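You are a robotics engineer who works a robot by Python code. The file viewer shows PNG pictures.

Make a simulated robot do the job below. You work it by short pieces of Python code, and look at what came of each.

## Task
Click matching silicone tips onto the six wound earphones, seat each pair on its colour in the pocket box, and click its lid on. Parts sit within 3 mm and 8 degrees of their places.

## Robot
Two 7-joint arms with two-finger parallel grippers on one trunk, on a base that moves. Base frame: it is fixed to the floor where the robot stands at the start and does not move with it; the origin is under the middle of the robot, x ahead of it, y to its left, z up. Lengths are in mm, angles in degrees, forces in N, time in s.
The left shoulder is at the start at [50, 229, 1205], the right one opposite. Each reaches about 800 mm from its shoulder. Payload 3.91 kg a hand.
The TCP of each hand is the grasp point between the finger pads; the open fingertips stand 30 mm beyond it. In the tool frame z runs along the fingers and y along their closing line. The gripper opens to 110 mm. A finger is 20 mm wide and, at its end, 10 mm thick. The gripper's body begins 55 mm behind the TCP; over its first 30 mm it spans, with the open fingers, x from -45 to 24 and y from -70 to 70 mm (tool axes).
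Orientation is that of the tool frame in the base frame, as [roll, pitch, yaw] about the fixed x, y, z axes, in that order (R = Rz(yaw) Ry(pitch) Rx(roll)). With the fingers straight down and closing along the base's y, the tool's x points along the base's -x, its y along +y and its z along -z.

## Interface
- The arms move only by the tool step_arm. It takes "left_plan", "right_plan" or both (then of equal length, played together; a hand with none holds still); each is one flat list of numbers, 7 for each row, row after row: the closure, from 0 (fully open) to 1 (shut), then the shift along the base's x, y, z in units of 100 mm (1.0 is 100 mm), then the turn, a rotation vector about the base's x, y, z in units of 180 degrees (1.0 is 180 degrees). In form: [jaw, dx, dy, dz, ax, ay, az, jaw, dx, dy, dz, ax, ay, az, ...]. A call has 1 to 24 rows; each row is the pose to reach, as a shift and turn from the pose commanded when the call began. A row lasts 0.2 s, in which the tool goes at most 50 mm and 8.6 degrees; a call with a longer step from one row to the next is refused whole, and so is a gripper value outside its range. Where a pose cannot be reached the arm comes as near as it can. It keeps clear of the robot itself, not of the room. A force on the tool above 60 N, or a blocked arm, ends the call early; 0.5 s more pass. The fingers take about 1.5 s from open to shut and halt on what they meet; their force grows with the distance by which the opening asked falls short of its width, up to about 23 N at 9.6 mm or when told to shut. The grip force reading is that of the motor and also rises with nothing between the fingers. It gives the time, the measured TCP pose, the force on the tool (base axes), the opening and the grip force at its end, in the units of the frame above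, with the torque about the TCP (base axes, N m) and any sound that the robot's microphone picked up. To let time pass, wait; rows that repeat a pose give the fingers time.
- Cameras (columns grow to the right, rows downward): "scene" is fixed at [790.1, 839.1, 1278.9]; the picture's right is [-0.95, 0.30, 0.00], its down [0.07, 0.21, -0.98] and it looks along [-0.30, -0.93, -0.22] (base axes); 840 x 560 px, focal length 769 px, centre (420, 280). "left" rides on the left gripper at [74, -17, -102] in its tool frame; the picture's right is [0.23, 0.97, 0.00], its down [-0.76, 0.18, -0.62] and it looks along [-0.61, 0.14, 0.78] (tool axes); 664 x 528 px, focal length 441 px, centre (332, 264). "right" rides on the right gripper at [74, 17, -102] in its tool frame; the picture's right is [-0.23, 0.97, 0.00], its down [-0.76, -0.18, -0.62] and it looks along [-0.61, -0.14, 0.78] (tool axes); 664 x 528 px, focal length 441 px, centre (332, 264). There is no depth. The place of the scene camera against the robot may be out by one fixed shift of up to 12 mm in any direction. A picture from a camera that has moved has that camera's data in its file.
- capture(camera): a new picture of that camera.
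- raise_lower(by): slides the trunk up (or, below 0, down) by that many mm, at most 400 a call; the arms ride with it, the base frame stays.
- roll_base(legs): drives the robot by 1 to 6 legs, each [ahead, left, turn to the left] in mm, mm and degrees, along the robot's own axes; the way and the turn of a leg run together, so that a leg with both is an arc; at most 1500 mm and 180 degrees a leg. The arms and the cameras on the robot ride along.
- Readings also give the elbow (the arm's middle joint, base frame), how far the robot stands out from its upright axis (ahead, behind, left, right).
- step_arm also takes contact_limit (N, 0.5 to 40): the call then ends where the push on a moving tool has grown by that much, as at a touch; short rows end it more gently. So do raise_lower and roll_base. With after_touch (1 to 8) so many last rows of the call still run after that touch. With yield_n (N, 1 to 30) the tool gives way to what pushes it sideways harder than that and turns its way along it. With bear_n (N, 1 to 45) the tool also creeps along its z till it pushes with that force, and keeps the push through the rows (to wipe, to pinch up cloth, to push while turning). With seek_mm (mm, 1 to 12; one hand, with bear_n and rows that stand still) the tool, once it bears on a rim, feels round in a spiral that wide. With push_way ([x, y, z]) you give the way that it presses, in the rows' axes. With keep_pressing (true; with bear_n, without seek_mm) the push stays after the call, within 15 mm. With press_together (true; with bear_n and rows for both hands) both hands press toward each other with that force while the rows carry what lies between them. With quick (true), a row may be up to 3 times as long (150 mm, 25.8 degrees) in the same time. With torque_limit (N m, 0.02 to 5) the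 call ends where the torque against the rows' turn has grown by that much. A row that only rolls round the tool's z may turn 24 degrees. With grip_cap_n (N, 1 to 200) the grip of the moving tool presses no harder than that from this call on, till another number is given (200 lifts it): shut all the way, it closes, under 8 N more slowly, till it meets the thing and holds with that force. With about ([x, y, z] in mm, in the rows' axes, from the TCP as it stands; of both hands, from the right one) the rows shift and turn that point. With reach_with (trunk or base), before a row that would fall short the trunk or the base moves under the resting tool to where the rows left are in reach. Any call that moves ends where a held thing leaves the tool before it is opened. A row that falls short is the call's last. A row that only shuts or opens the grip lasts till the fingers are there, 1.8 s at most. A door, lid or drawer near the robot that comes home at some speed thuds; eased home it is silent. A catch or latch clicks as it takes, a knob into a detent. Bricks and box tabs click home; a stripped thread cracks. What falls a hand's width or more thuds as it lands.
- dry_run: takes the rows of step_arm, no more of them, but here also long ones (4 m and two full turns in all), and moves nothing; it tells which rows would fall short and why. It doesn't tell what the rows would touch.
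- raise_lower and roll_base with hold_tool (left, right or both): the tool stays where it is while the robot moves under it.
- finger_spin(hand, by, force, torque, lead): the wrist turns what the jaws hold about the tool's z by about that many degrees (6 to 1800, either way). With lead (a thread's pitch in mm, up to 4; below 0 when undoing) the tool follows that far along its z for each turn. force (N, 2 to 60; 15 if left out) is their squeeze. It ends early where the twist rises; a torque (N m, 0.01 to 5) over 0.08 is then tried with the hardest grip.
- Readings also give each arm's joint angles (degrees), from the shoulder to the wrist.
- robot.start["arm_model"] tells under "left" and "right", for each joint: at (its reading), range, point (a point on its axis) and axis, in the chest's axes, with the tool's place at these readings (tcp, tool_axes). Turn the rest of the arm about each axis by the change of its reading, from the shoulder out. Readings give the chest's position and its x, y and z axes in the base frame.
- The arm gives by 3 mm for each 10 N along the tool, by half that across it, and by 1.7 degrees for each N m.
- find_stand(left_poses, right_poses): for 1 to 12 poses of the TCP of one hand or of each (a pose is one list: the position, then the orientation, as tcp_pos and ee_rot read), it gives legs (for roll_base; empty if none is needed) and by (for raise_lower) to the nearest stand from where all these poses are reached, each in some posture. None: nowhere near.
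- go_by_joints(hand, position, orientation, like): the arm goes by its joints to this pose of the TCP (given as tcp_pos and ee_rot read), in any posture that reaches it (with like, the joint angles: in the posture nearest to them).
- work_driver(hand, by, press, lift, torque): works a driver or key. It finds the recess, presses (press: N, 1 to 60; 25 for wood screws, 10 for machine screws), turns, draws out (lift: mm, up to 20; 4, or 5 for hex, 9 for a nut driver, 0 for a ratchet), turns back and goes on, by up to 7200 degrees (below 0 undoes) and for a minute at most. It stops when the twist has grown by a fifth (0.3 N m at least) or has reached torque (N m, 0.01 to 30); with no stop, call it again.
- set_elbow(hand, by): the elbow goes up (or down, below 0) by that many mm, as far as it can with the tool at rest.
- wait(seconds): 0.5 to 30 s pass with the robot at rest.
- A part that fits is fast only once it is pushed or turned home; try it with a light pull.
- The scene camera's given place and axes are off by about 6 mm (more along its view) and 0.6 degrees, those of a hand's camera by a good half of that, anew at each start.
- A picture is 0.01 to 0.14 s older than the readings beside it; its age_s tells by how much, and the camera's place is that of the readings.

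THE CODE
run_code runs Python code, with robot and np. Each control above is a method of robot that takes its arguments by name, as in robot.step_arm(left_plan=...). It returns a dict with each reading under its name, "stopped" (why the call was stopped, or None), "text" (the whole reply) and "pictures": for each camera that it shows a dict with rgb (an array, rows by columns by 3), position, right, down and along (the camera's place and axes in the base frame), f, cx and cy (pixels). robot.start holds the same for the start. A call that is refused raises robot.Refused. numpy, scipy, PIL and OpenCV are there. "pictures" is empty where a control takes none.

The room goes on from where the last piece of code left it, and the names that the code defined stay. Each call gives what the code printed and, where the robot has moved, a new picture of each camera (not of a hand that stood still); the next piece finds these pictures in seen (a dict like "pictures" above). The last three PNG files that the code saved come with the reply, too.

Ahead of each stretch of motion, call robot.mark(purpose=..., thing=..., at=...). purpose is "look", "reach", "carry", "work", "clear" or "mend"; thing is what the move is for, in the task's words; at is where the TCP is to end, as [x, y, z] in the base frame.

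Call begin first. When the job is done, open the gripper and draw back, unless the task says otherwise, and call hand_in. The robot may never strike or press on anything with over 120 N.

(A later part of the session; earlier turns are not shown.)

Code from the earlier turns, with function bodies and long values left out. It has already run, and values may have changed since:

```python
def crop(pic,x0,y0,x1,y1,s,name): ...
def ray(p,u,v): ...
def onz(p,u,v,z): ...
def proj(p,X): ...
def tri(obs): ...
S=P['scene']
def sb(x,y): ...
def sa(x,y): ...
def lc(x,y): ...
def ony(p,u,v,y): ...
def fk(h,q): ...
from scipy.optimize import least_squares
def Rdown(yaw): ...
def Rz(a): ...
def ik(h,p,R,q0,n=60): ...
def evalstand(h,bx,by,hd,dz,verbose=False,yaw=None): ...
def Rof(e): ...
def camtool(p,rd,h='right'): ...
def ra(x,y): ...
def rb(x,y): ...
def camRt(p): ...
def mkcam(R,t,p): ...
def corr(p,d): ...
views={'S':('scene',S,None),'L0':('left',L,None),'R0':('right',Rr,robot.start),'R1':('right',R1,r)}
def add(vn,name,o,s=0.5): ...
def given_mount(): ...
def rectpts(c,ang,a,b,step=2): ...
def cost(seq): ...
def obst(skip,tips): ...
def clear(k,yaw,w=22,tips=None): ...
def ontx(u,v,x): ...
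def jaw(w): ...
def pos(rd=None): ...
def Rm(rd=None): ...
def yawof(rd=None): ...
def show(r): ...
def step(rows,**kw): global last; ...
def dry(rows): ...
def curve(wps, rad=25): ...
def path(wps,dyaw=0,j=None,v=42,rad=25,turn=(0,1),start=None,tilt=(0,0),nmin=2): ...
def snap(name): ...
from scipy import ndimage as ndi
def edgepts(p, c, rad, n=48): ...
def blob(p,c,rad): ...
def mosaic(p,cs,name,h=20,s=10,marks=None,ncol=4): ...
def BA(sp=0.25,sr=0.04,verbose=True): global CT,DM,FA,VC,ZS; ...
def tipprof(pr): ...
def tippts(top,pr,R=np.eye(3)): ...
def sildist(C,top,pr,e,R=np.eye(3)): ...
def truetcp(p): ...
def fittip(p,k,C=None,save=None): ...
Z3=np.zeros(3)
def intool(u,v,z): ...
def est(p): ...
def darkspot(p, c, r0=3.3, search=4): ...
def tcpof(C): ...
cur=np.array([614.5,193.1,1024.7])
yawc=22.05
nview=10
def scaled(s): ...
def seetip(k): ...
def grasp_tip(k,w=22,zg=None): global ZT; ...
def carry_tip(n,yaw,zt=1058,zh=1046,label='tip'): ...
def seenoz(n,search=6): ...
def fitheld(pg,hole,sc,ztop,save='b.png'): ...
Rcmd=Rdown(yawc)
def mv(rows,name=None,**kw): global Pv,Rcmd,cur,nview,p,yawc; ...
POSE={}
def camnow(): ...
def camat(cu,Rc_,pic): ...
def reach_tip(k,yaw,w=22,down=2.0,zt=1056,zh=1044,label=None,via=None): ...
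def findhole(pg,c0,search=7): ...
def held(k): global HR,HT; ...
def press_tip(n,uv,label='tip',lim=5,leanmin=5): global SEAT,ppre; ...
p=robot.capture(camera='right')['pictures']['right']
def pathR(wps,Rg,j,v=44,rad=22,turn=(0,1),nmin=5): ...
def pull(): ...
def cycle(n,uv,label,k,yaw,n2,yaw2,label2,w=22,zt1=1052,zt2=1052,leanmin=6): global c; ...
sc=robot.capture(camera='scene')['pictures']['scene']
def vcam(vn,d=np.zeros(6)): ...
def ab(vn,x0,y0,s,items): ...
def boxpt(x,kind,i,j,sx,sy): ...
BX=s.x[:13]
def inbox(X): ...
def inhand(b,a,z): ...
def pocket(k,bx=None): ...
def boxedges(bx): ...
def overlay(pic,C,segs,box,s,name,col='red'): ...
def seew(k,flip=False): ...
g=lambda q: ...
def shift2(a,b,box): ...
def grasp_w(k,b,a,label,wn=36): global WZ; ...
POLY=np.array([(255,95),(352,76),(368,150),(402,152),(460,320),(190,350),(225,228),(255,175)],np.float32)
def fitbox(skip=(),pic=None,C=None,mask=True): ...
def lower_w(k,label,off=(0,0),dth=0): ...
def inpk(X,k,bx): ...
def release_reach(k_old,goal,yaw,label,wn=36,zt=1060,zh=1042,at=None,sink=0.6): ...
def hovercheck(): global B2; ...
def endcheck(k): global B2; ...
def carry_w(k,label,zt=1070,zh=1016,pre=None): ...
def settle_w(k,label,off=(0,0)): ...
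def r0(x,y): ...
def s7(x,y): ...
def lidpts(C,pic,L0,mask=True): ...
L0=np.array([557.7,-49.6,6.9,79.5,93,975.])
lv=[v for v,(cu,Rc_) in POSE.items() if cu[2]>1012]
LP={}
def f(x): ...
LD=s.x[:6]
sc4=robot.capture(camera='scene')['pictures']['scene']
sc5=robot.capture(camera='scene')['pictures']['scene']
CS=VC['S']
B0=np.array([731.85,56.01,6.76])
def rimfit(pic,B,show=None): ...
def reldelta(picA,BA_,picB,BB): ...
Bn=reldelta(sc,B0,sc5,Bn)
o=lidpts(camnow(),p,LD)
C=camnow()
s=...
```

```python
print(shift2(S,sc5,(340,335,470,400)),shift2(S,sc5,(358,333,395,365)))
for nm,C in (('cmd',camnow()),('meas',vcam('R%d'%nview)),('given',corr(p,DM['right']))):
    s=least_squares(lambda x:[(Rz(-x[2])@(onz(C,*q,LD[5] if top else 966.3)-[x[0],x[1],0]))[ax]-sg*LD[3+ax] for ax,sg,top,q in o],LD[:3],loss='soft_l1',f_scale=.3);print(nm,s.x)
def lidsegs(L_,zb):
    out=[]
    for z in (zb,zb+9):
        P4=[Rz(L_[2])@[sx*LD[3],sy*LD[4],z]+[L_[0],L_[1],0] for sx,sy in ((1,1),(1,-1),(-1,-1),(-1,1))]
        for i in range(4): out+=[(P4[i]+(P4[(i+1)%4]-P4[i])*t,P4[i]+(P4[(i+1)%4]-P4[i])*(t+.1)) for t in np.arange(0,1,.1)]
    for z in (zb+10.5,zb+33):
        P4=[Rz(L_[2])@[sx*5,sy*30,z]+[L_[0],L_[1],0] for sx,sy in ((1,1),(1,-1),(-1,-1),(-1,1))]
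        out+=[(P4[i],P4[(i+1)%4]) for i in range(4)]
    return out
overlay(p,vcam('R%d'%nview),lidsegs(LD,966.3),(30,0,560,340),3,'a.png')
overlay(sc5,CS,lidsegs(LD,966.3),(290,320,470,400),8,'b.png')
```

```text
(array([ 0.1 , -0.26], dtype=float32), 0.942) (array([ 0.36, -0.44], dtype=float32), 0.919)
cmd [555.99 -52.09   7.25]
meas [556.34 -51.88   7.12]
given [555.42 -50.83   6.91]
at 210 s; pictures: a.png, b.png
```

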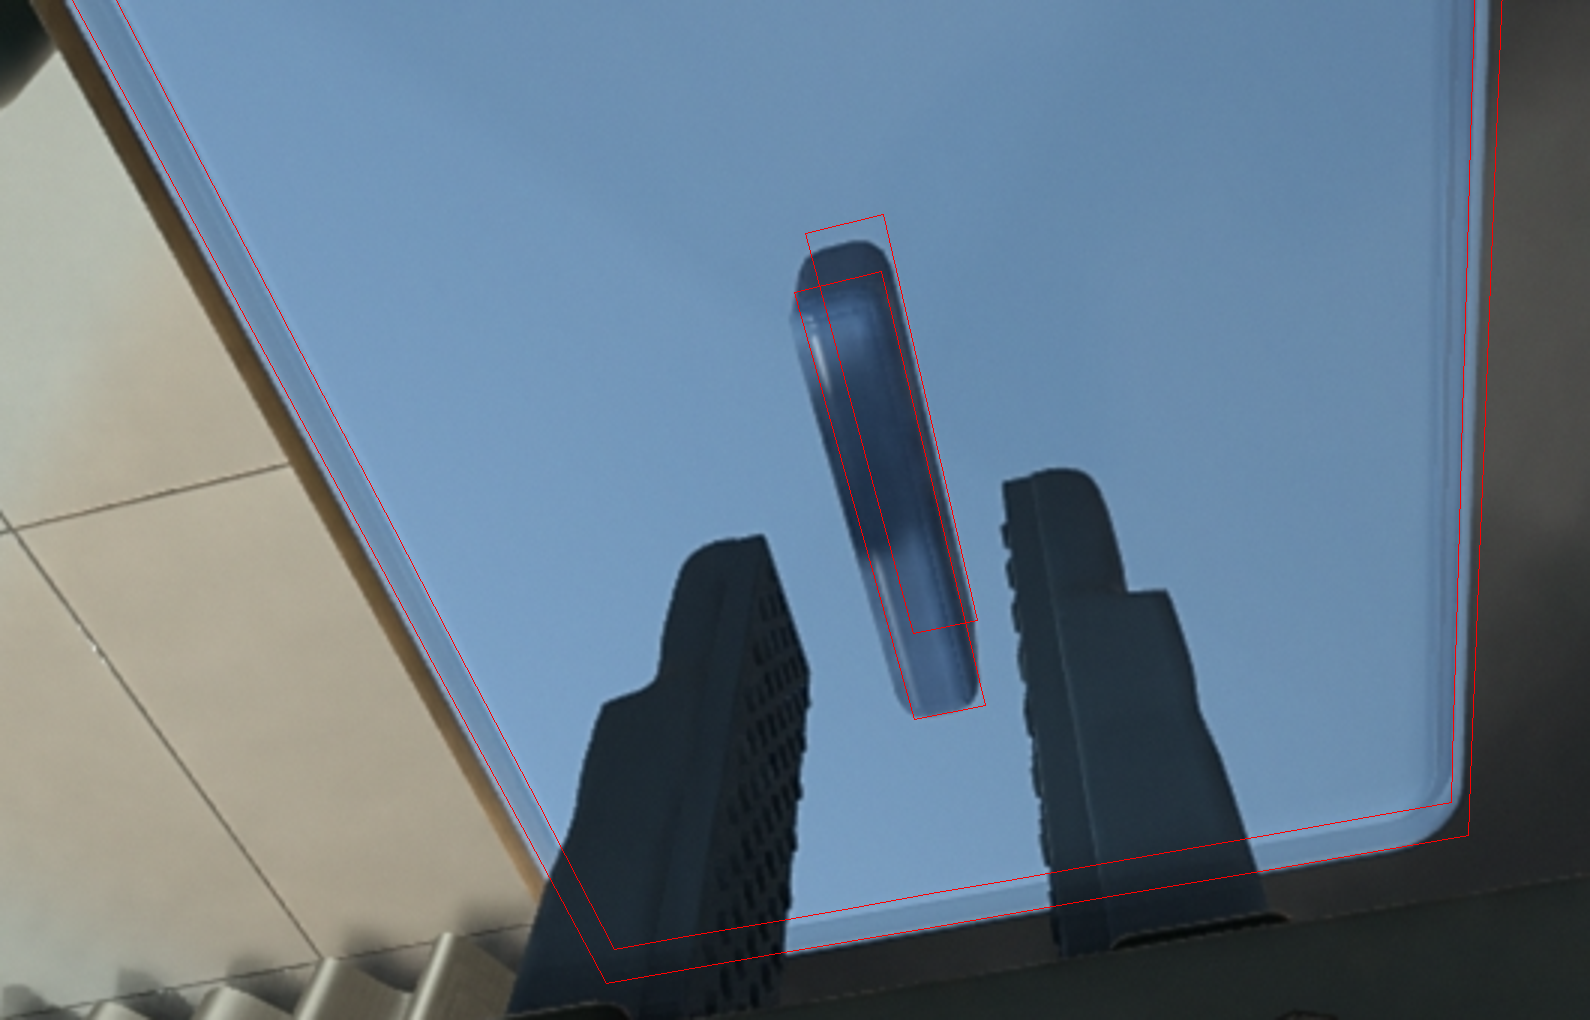

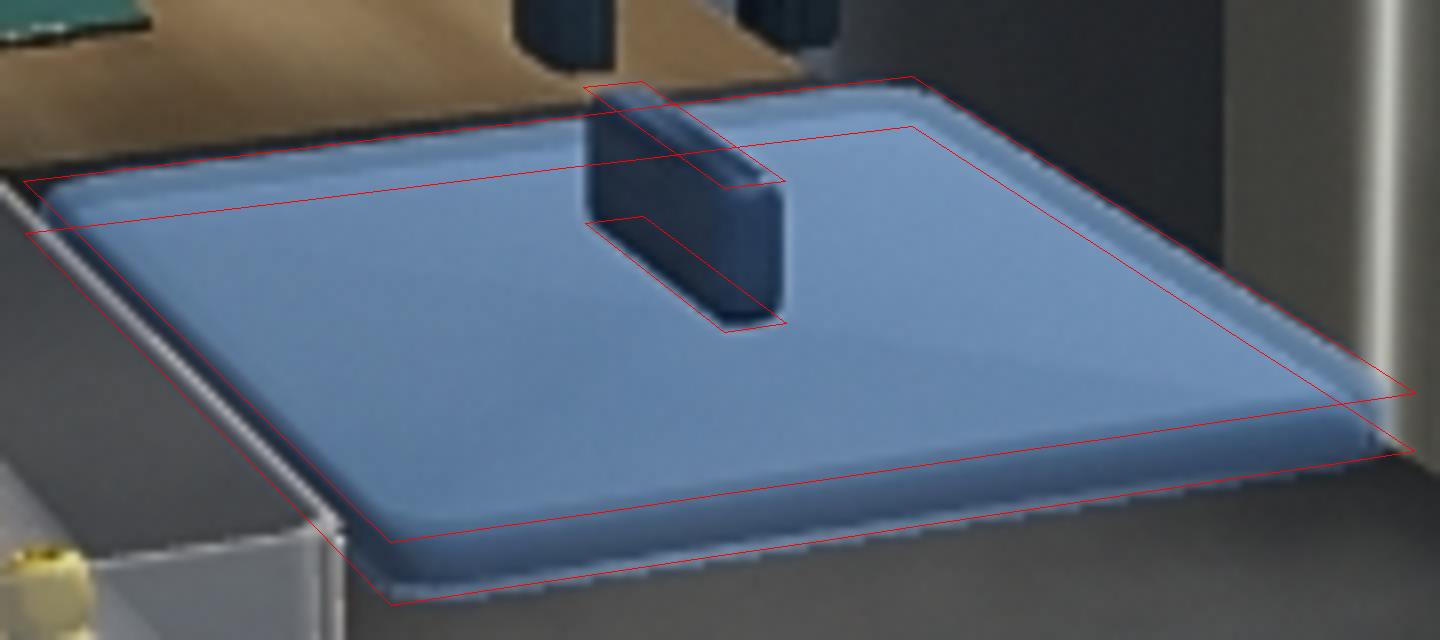

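```python
d=np.array([556.3,-51.2,1009.0])-cur;j=jaw(24);rv=np.array([0,0,0.2])
r=mv([(j,d*[1,1,.35],rv),(j,d*[1,1,.75],rv),(j,d*[1,1,.94],rv),(j,d,rv),(1,d,rv)],grip_cap_n=200)
LZ=cur[2]-966.3;pl=p
overlay(p,camnow(),lidsegs([cur[0],cur[1],yawc+90],966.3),(0,0,664,380),2.4,'a.png')
```

```text
t 211.5 pos [557.0, -51.6, 1010.6] rot [179.8, -0.2, 97.0] F [0.2, 0.1, 1.3] T [-0.08, 0.02, -0.02] w 11.2 g 23.1 q [76.1, 80.7, -76.7, 130.3, -92.1, 91.0, -25.7] stopped None
  > right joints allow a turn about the tool's z of: [190.0, -140.0]
  cur [ 556.27  -51.13 1009.65] innov [-0.06  0.16  1.47] yaw -83.1 roterr [ 0.22 -0.17  0.11]
at 212 s; pictures: scene, right, a.png
```

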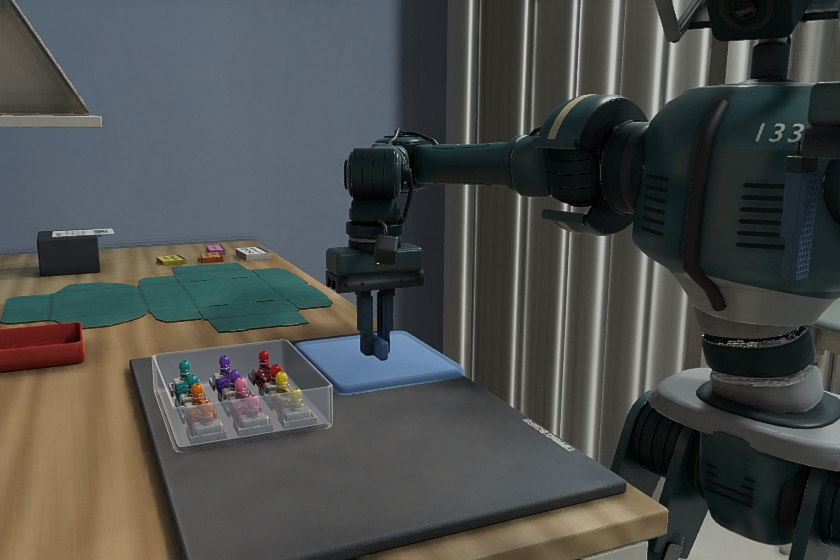

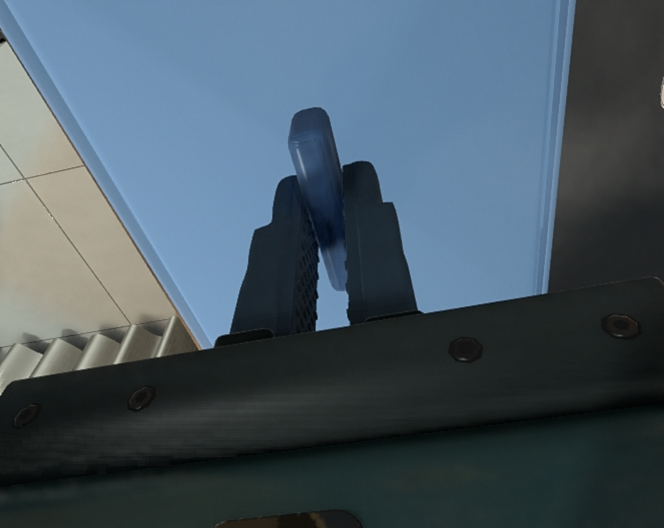

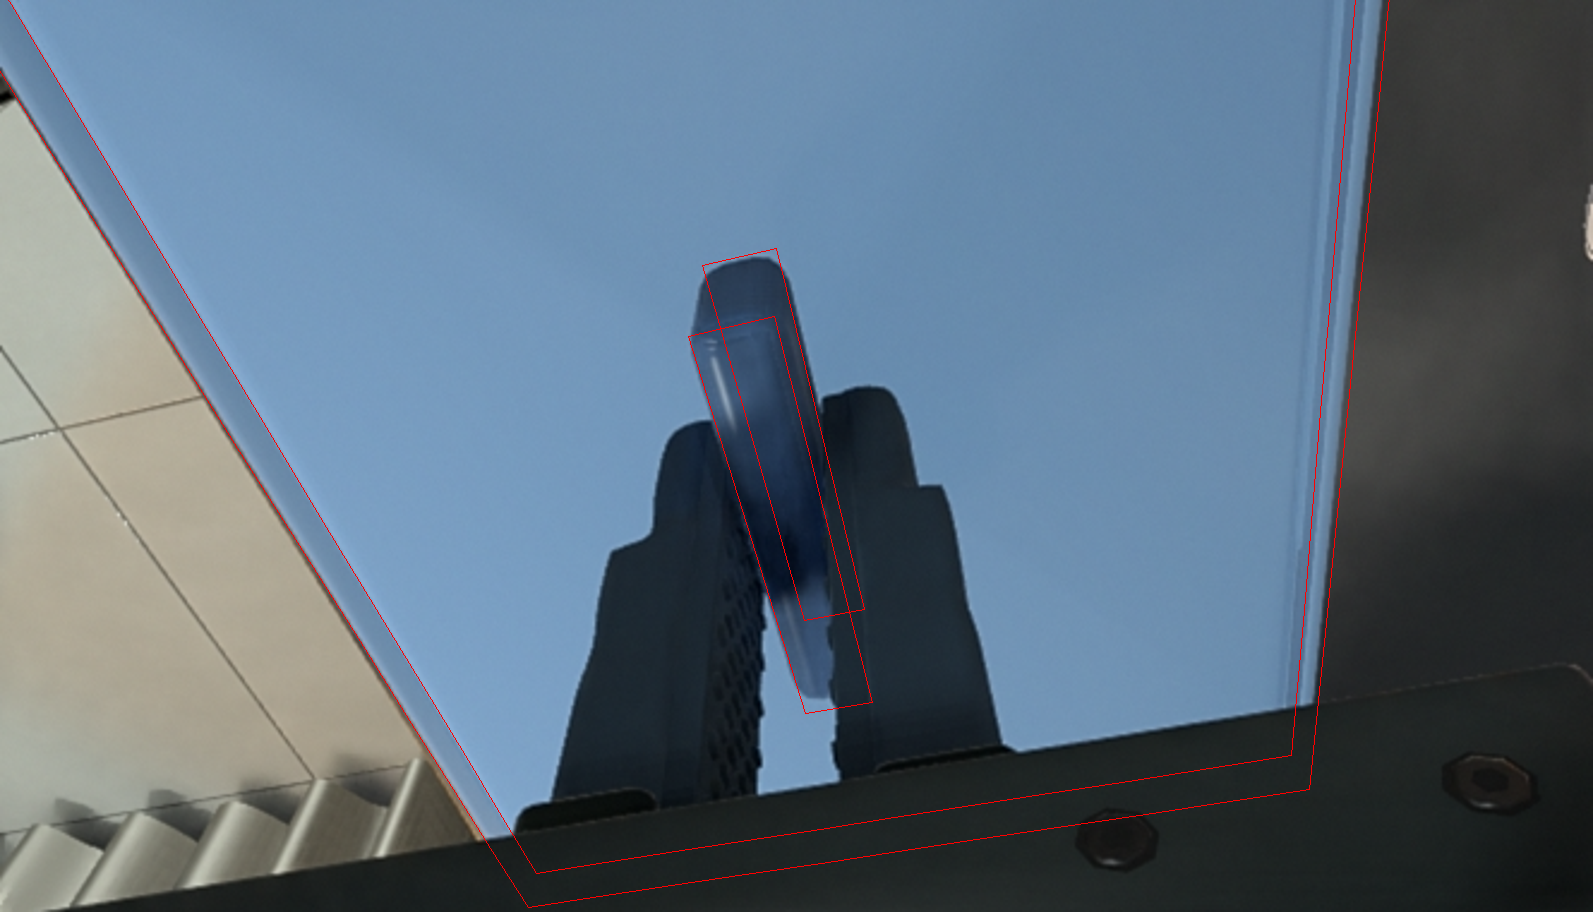

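```python
BN=np.array([732.2,56.8,6.83]);LIN=np.array([0.3,-0.2,0])
Rg=Rdown(BN[2]-90);G=np.r_[BN[:2],0]-Rg@LIN
robot.mark(purpose='carry',thing='lid',at=[float(G[0]),float(G[1]),1042.])
rows=pathR([[cur[0],cur[1],1072],[G[0],G[1],1072],[G[0],G[1],1007.5+LZ+4.5]],Rg,1,rad=13,v=26)
tx=dry(rows);print(len(rows),tx,[np.round(o[1]).tolist() for o in rows])
if 'every row' in tx:
    mv(rows);sc6=robot.capture(camera='scene')['pictures']['scene'];crop(sc6,135,315,350,460,7,'b.png')
    def rimsegs(B,z=1007.5,a=76.3,b=89.8):
        P4=[Rz(B[2])@[sx*a,sy*b,z]+[B[0],B[1],0] for sx,sy in ((1,1),(1,-1),(-1,-1),(-1,1))]
        return [(P4[i]+(P4[(i+1)%4]-P4[i])*t,P4[i]+(P4[(i+1)%4]-P4[i])*(t+.03)) for i in range(4) for t in np.arange(0,1,.1)]
    q=dict(p);im=p['rgb'].astype(float);q['rgb']=np.clip((im-np.median(im[20:100,150:500],(0,1)))*3+128,0,255).astype(np.uint8)
    overlay(q,camnow(),rimsegs(BN),(0,0,664,380),2.4,'a.png')
```

```text
13 every row is in reach [[0.0, 0.0, 9.0], [0.0, 0.0, 30.0], [1.0, 0.0, 55.0], [20.0, 12.0, 62.0], [41.0, 25.0, 62.0], [63.0, 39.0, 62.0], [85.0, 52.0, 62.0], [107.0, 65.0, 62.0], [128.0, 78.0, 62.0], [150.0, 92.0, 62.0], [169.0, 103.0, 62.0], [176.0, 108.0, 52.0], [176.0, 108.0, 46.0]]
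t 214.4 pos [734.0, 57.4, 1056.1] rot [-180.0, -0.1, 96.6] F [-0.7, 0.0, -0.3] T [0.0, 0.02, -0.06] w 11.2 g 22.7 q [86.9, 45.6, -78.0, 81.2, -93.7, 99.3, -39.4] stopped None
  > right joints allow a turn about the tool's z of: [210.0, -130.0]
  cur [ 733.01   57.08 1055.49] innov [0.9  0.86 0.22] yaw -83.2 roterr [ 0.1   0.01 -0.23]
at 214 s; pictures: scene, right, b.png, a.png
```

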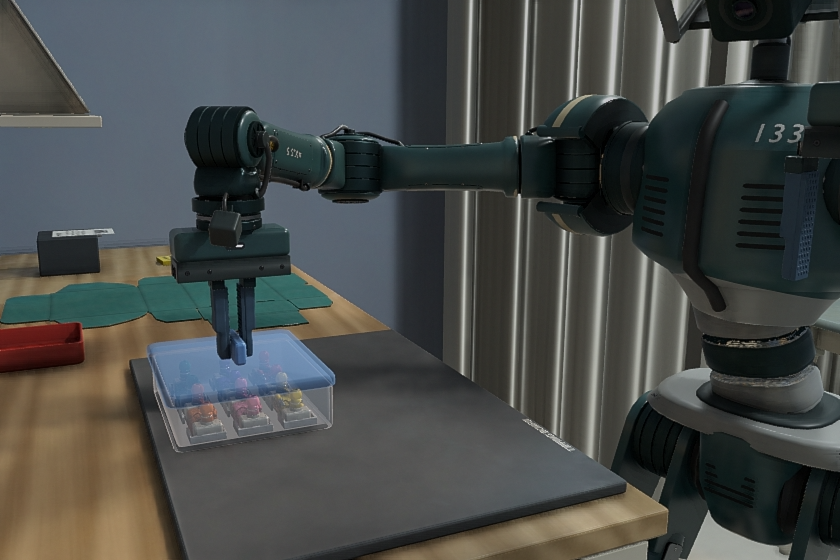

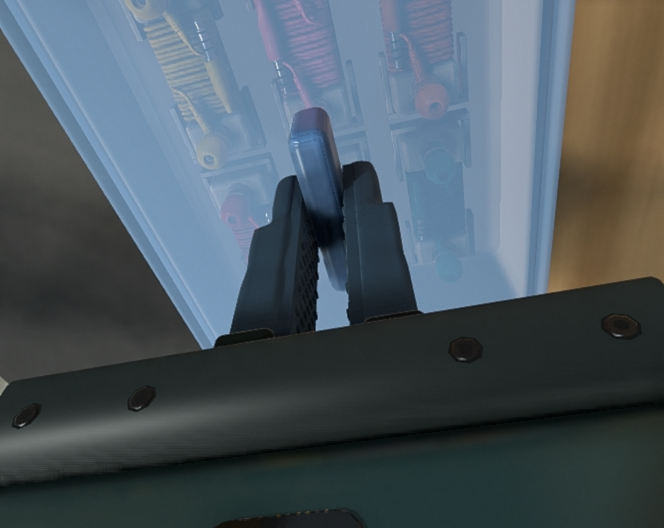

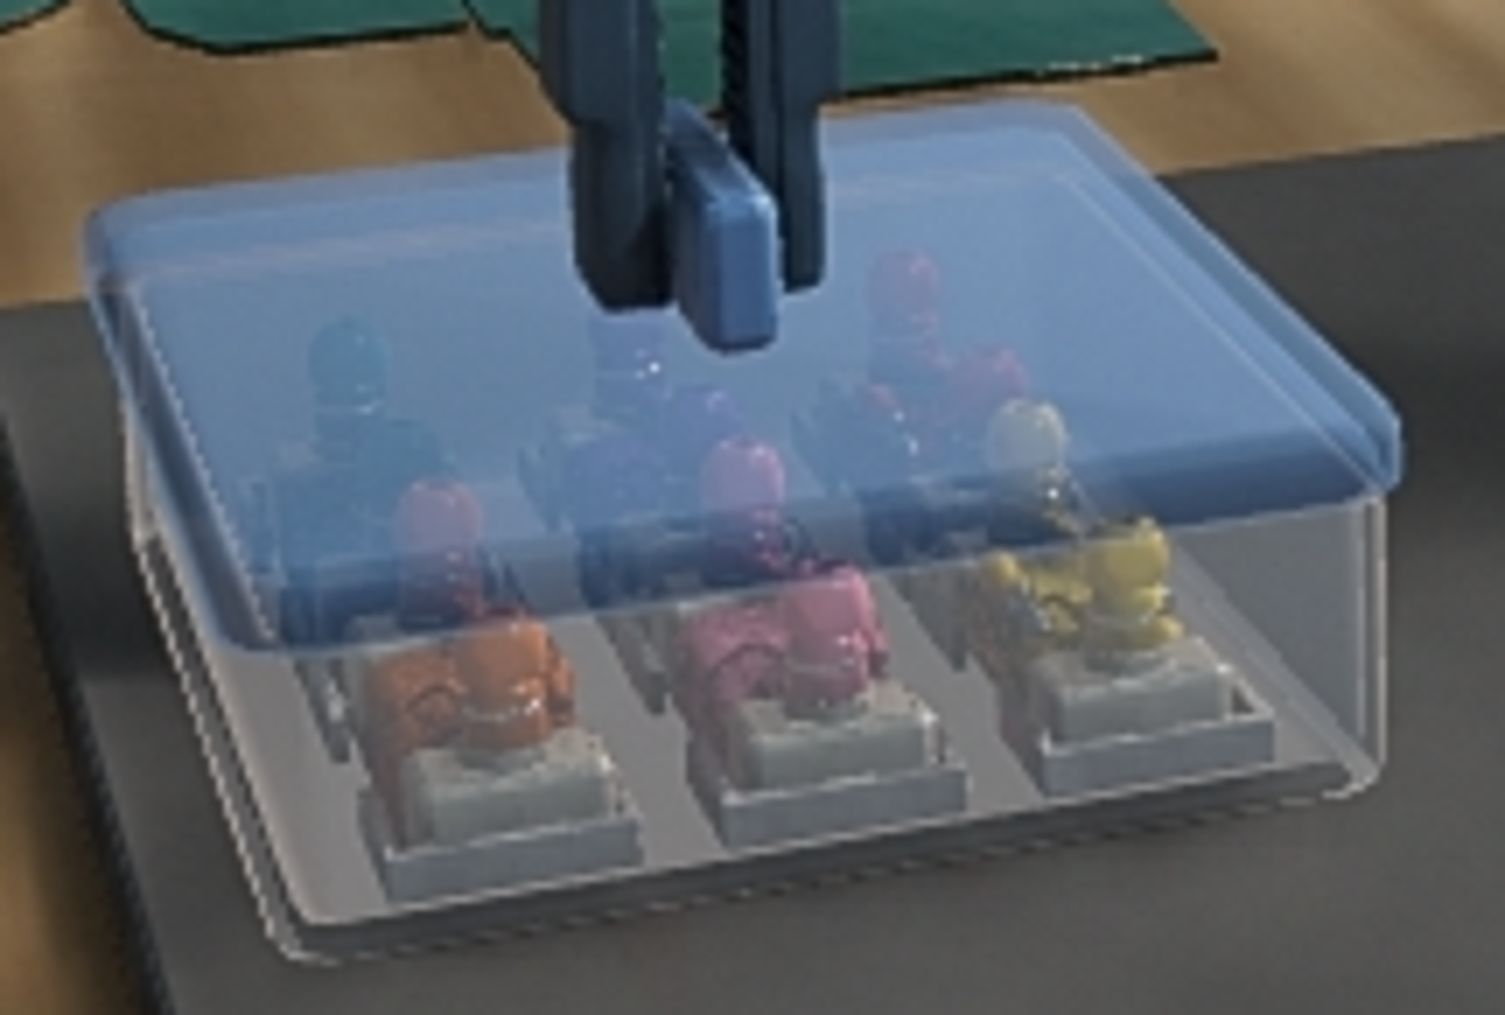

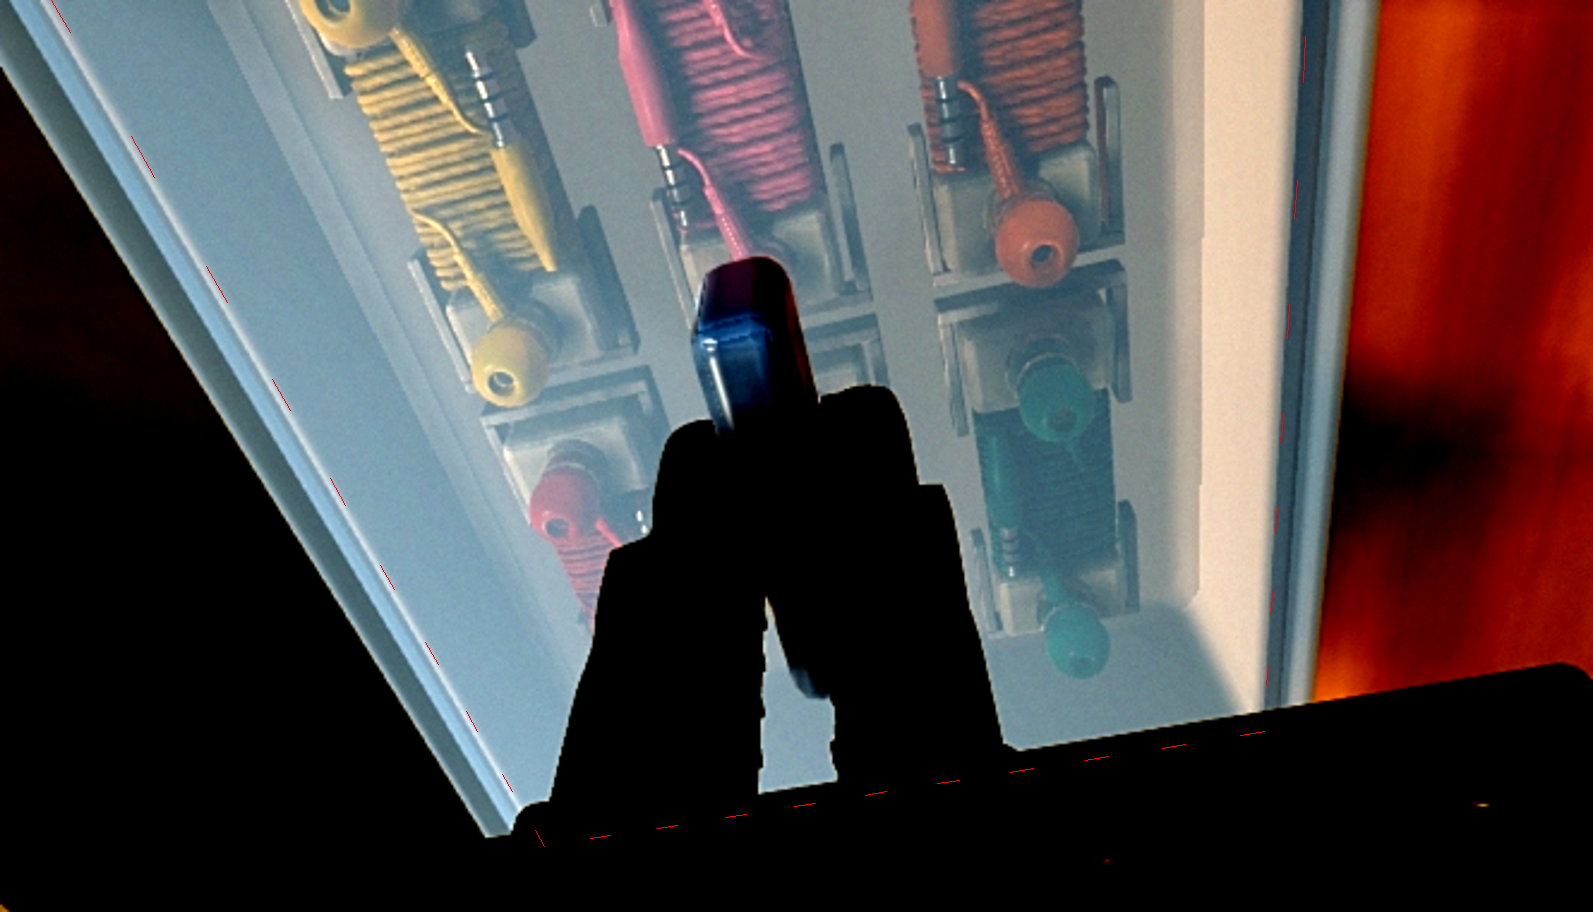

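```python
BX[:3]=BN
POLY_=POLY;POLY=np.array([(283,105),(330,100),(345,158),(385,158),(425,320),(222,345),(245,225),(272,175)],np.float32)
dx=fitbox((),pic=q);B2=BX.copy();B2[:3]+=dx
print('lid centre in box frame',(Rz(-B2[2])@(cur+Rcmd@LIN-[B2[0],B2[1],0]))[:2],'angle',yawc+90-B2[2])
overlay(q,camnow(),boxedges(B2),(130,0,520,300),4,'a.png')
C=camnow()
for uv in ((1303/2.4,20/2.4),(1266/2.4,690/2.4),(42/2.4,0),(503/2.4,790/2.4)): print('rim',Rcmd.T@(onz(C,*uv,1007)-cur))
for uv,z in (((1382/2.4,20/2.4),LZ-8.9),((1312/2.4,690/2.4),LZ-8.9),((0,68/2.4),LZ-8.9),((483/2.4,832/2.4),LZ-8.9)): print('lid',intool(*uv,z))
```

```text
box shift [-0.58 -0.34  0.27] score 0.205 n 765
lid centre in box frame [1.26 0.74] angle -0.26620215068828124
rim [37.63 75.16 48.49]
rim [-78.95  75.55  48.49]
rim [ 75.64 -78.6   48.49]
rim [-71.59 -79.21  48.49]
lid [38.98 78.75 34.45]
lid [-66.69  78.13  34.45]
lid [ 70.63 -79.12  34.45]
lid [-68.53 -78.92  34.45]
at 214 s; pictures: a.png
```

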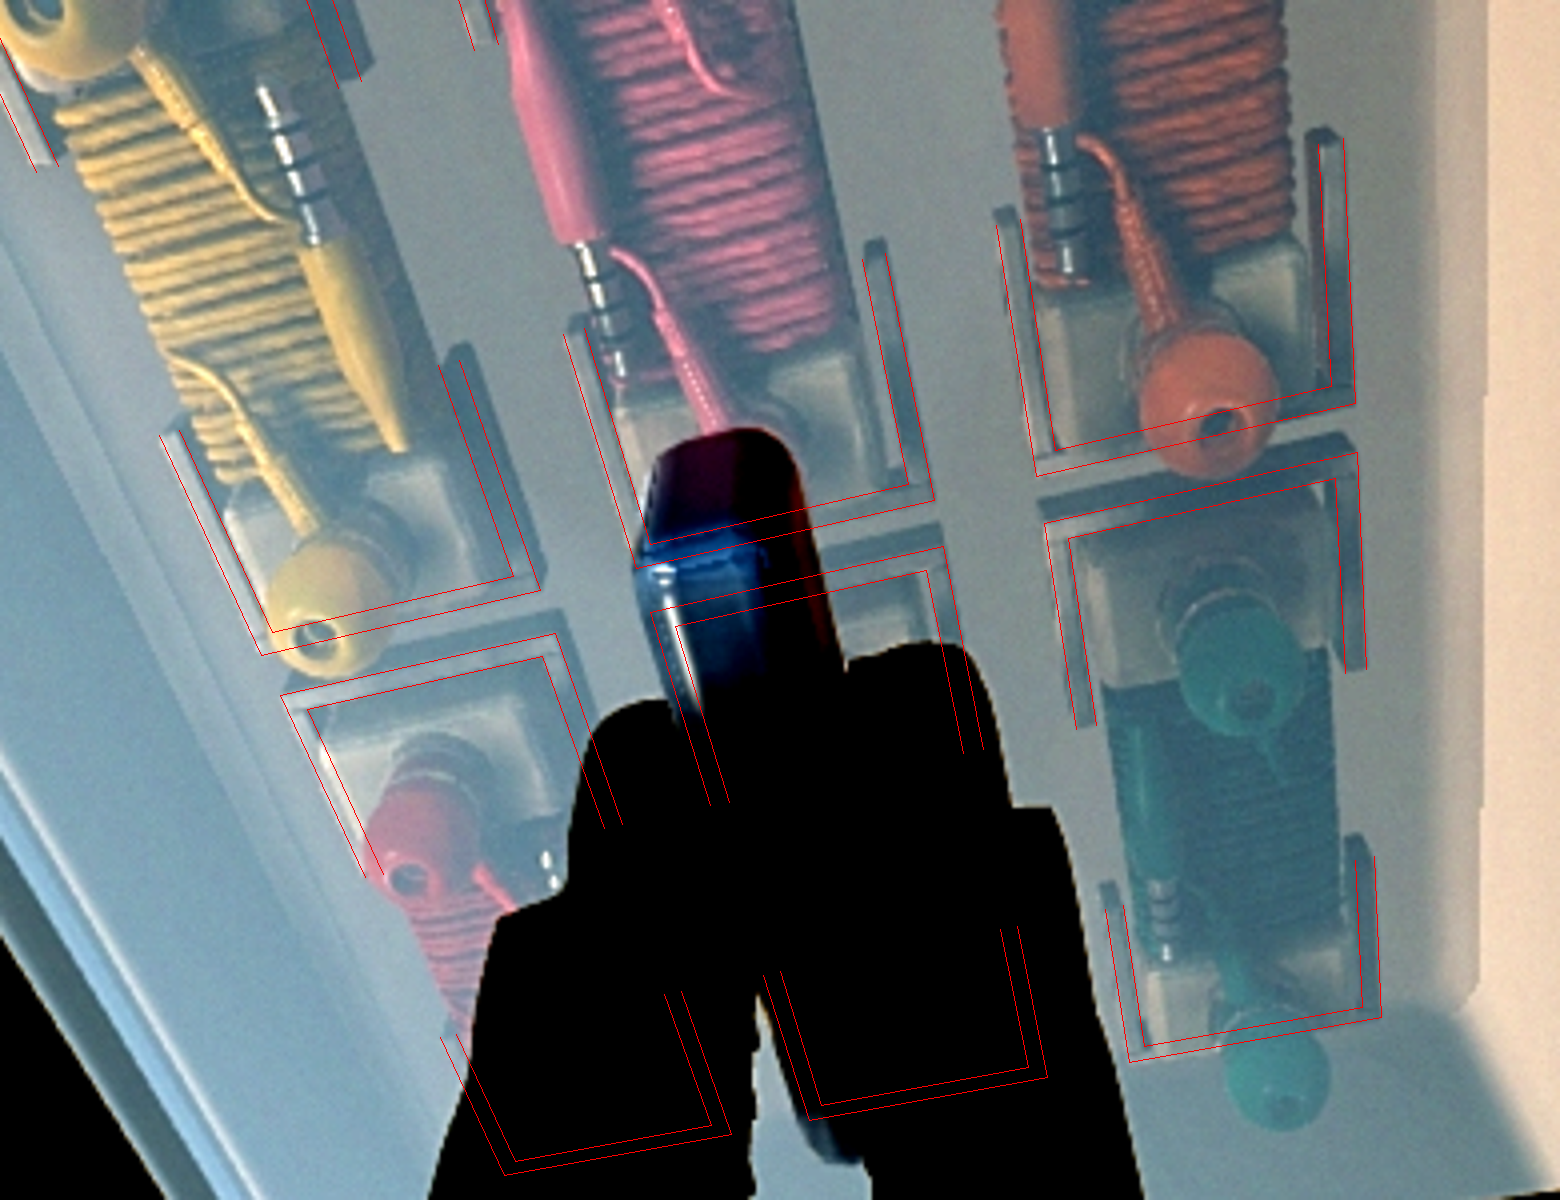

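```python
d=Rz(B2[2])@[-1.25,-0.6,0];rv=np.array([0,0,0.1]);BX[:3]=B2[:3]
robot.mark(purpose='work',thing='lid onto the pocket box',at=[float(cur[0]+d[0]),float(cur[1]+d[1]),1042.])
r=mv([(1,d+[0,0,-z],rv) for z in (1,2.5,4,5.5,7,8.5,10,11.5,13,14.5,16,17.5)],contact_limit=5)
print('skirt bottom at',cur[2]-LZ)
def lidview():
    q=dict(p);im=p['rgb'].astype(float);q['rgb']=np.clip((im-np.median(im[20:100,150:500],(0,1)))*3+128,0,255).astype(np.uint8)
    dx=fitbox((),pic=q);B2=BX.copy();B2[:3]+=dx
    print('lid centre in box frame',(Rz(-B2[2])@(cur+Rcmd@LIN-[B2[0],B2[1],0]))[:2],'angle',yawc+90-B2[2])
    s_=robot.capture(camera='scene')['pictures']['scene'];crop(s_,135,315,350,460,7,'b.png');return s_
sc7=lidview()
```

```text
t 216.7 pos [732.0, 56.3, 1048.5] rot [-180.0, -0.1, 96.6] F [0.4, -0.1, 1.0] T [-0.01, 0.02, 0.03] w 11.2 g 22.9 q [86.1, 46.1, -78.1, 81.9, -94.0, 98.5, -39.3] stopped stopped in row 9 (right hand): the force on the tool changed by as much as was asked; the commanded pose now lies on the row's line, as far along as the tool got
  > right joints allow a turn about the tool's z of: [210.0, -130.0]
  > stopped in row 9 (right hand): the force on the tool changed by as much as was asked; the commanded pose now lies on the row's line, as far along as the tool got
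  cur [ 731.72   56.32 1048.17] innov [-0.16 -0.01 10.2 ] yaw -83.1 roterr [ 0.1   0.01 -0.33]
skirt bottom at 1004.8192124669832
  box shift [ 0.44 -2.1   0.07] score 0.202 n 757
lid centre in box frame [-0.28  2.28] angle -0.2318457080444043
at 217 s; pictures: scene, right, b.png
```

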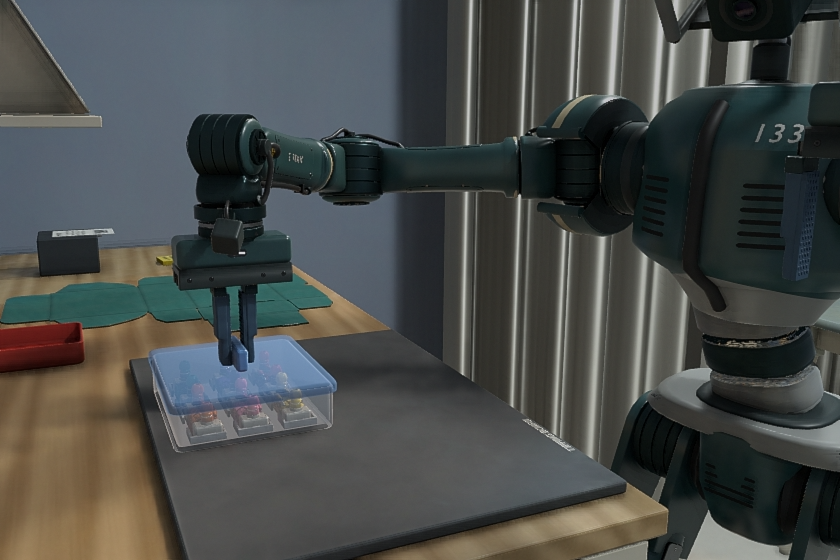

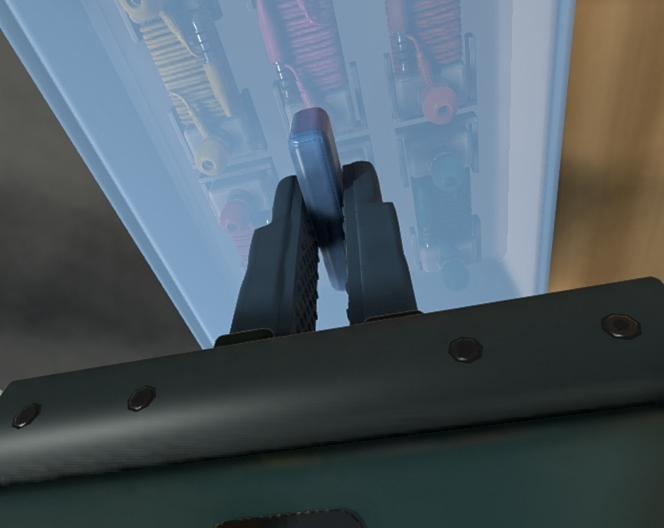

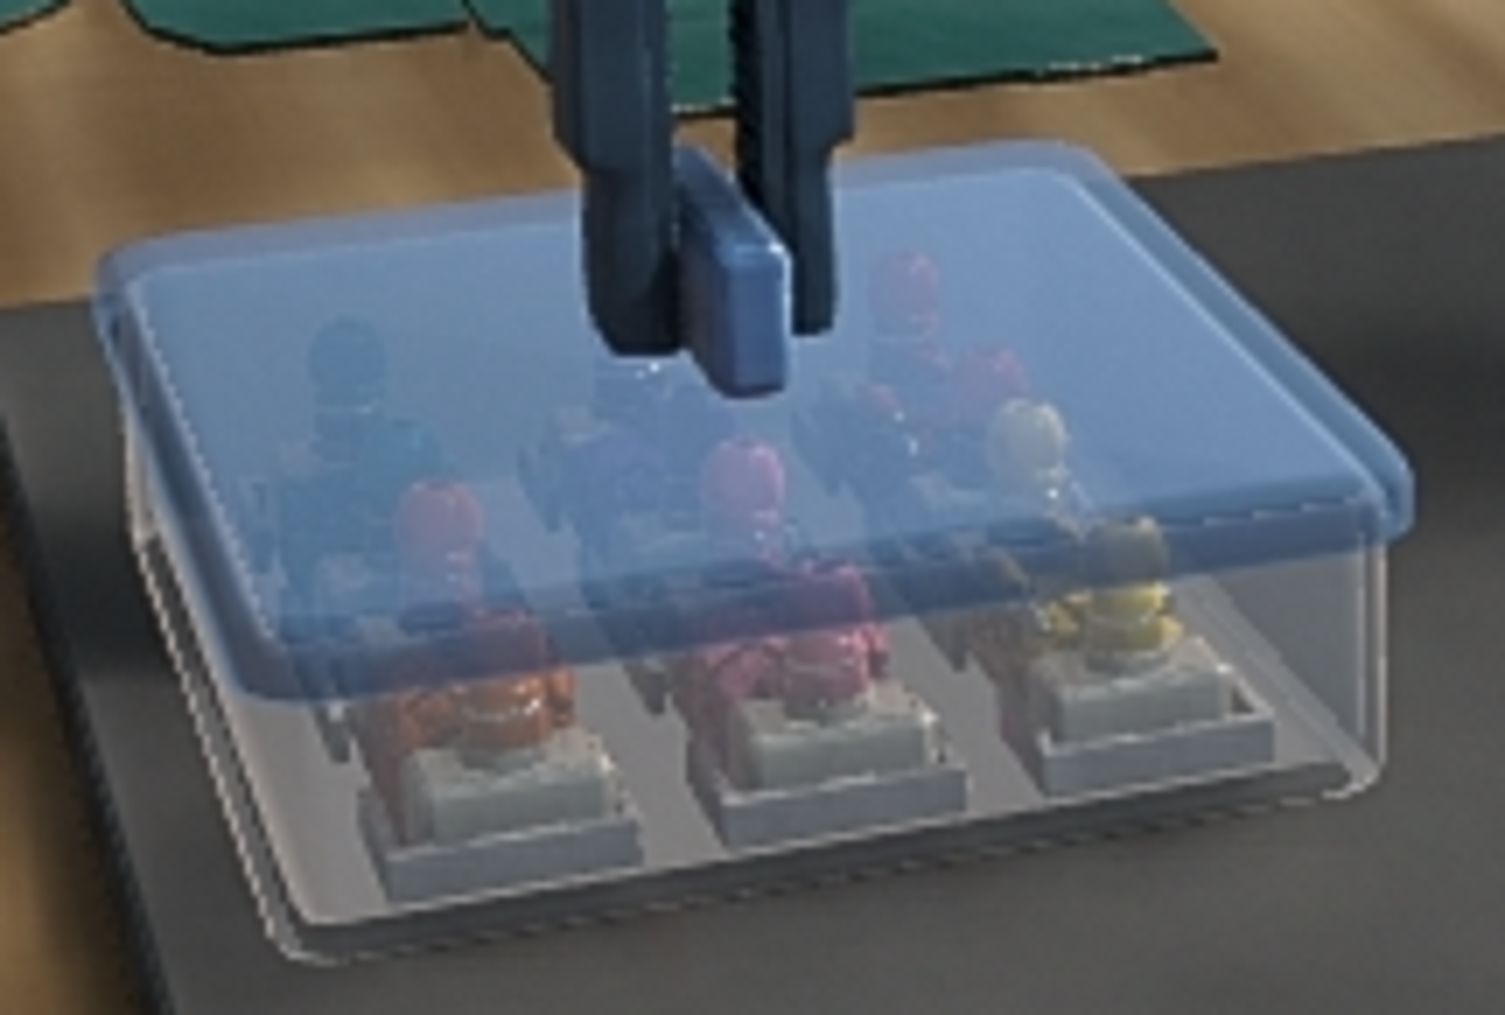

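```python
print(cur, yawc, LZ)
s=robot.capture(camera='scene')
r=robot.capture(camera='right')
print(s['text'])
from PIL import Image
Image.fromarray(s['pictures']['scene']['rgb']).save('s.png')
Image.fromarray(r['pictures']['right']['rgb']).save('r.png')
```

```text
[ 731.72   56.32 1048.17] -83.07000000000001 43.346587020539914
taken
at 217 s; pictures: s.png, r.png
```

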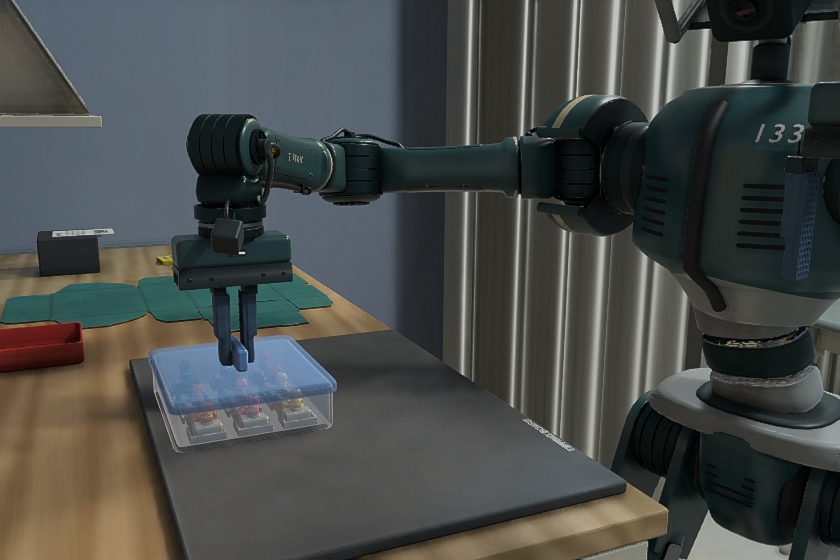

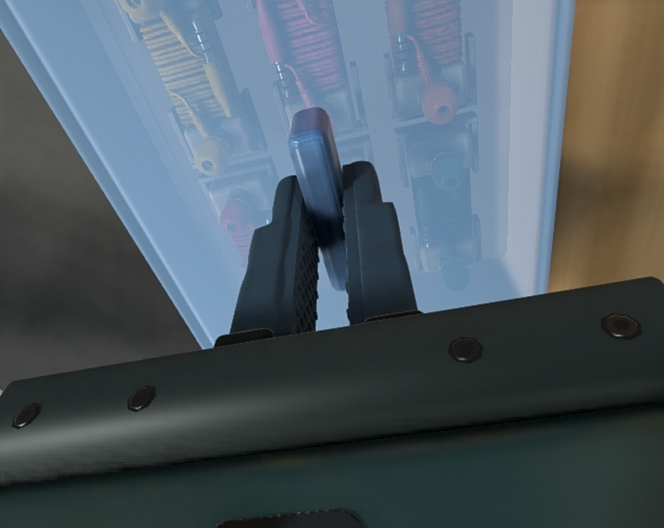

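```python
print(pos())
robot.mark(purpose='work',thing='press the lid home on the pocket box',at=[731.7,56.3,1042.5])
r=mv([(1,np.array([0,0,-d]),Z3) for d in np.arange(1.5,13.6,1.5)],contact_limit=25)
print(r['text'])
sc8=robot.capture(camera='scene')['pictures']['scene'];crop(sc8,135,315,350,460,7,'b.png')
```

```text
[ 732.    56.3 1048.5]
t 218.7 pos [732.0, 56.7, 1047.3] rot [179.6, -0.1, 96.6] F [0.6, -3.4, 21.8] T [-0.13, 0.14, 0.03] w 11.2 g 23.2 q [85.8, 46.0, -78.1, 81.7, -94.4, 98.1, -39.4] stopped None
  > right joints allow a turn about the tool's z of: [210.0, -130.0]
  > heard: snap
  cur [ 731.84   56.38 1041.06] innov [ 0.25  0.14 12.33] yaw -83.1 roterr [ 0.15 -0.39 -0.33]
t: 218.7
left_tcp_pos: [349.1, 471.5, 1189.8]
left_ee_rot: [-180.0, 0.2, -157.8]
left_force: [-0.1, 0.4, 0.2]
left_torque: [0.03, -0.01, 0.0]
left_gripper_width: 110.1
left_grasp_force: 0.0
left_joint angles: [-15.2, 131.6, 36.2, 121.1, -48.2, 81.5, -133.1]
left_elbow: [74.1, 584.2, 1409.6]
right_tcp_pos: [732.0, 56.7, 1047.3]
right_ee_rot: [179.6, -0.1, 96.6]
right_force: [0.6, -3.4, 21.8]
right_torque: [-0.13, 0.14, 0.03]
right_gripper_width: 11.2
right_grasp_force: 23.2
right_joint angles: [85.8, 46.0, -78.1, 81.7, -94.4, 98.1, -39.4]
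right_elbow: [555.3, -180.5, 1194.3]
right joints allow a turn about the tool's z of: [210.0, -130.0]
trunk travel left (down, up): [-426.0, 77.0]
robot x, y, heading: [131.5, 115.9, 22.4]
stands out: [593.0, 295.0, 527.0, 505.0]
chest position: [129.5, 119.3, 1206.5]
chest axes: [[0.9265, 0.3762, 0.0019], [-0.3762, 0.9265, -0.0007], [-0.002, -0.0001, 1.0]]
heard: snap
at 219 s; pictures: scene, b.png
```

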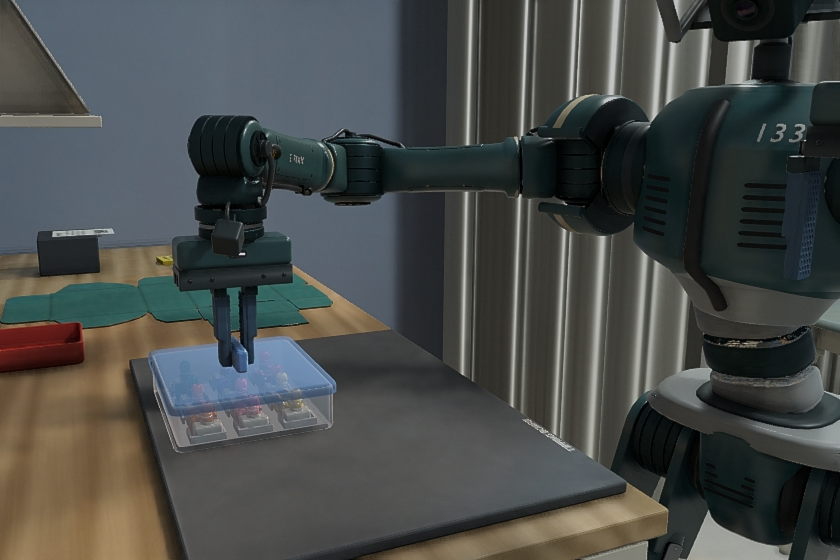

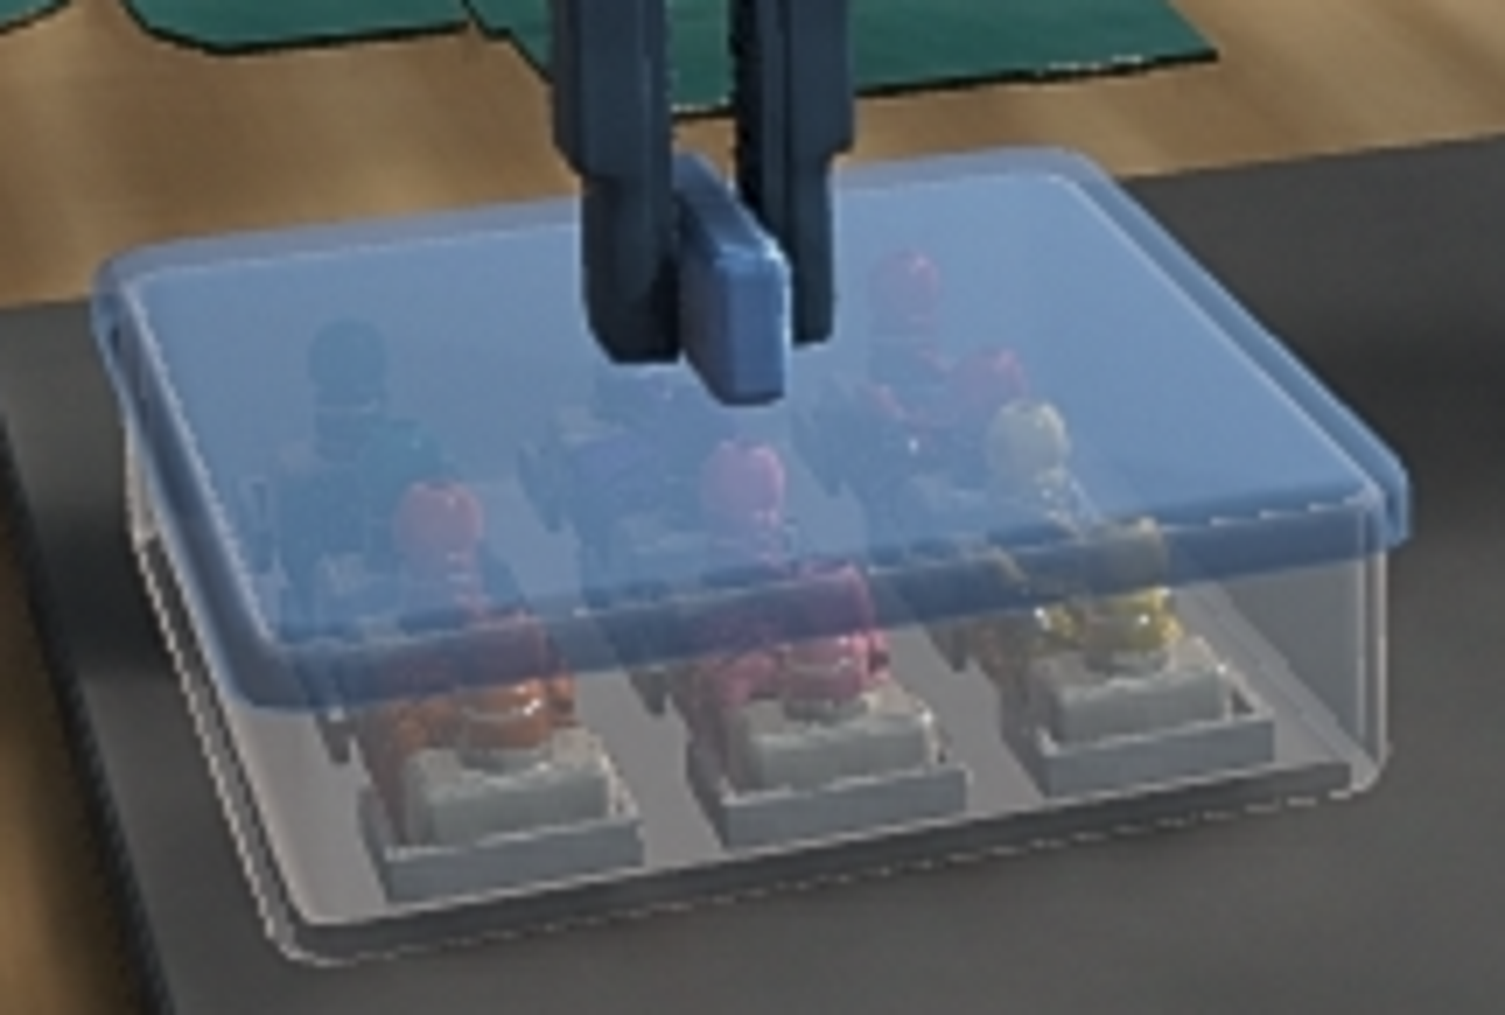

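```python
for nm,b in dict(nearleft=(160,400,185,420),nearright=(320,375,342,398),farleft=(143,343,165,370),farright=(275,332,305,350),handle=(228,345,252,375),boxbottom=(170,435,200,456),finger=(210,290,260,335)).items():
    try: print(nm,shift2(sc7,sc8,b))
    except Exception as e: print(nm,e)
a=sc7['rgb'][315:460,135:350];b=sc8['rgb'][315:460,135:350]
import cv2
im=np.vstack([cv2.resize(x,None,fx=5,fy=5,interpolation=cv2.INTER_CUBIC) for x in (a,b)])
Image.fromarray(im).save('c.png')
Image.fromarray(p['rgb']).save('r.png')
```

```text
nearleft (array([0.24, 1.12], dtype=float32), 0.919)
nearright (array([-0.16,  1.17], dtype=float32), 0.973)
farleft (array([-0.45,  0.59], dtype=float32), 0.928)
farright (array([0.07, 0.63], dtype=float32), 0.791)
handle (array([-0.25,  1.09], dtype=float32), 0.985)
boxbottom (array([0.05, 0.09], dtype=float32), 0.993)
finger (array([0.1 , 0.37], dtype=float32), 0.976)
at 219 s; pictures: c.png, r.png
```

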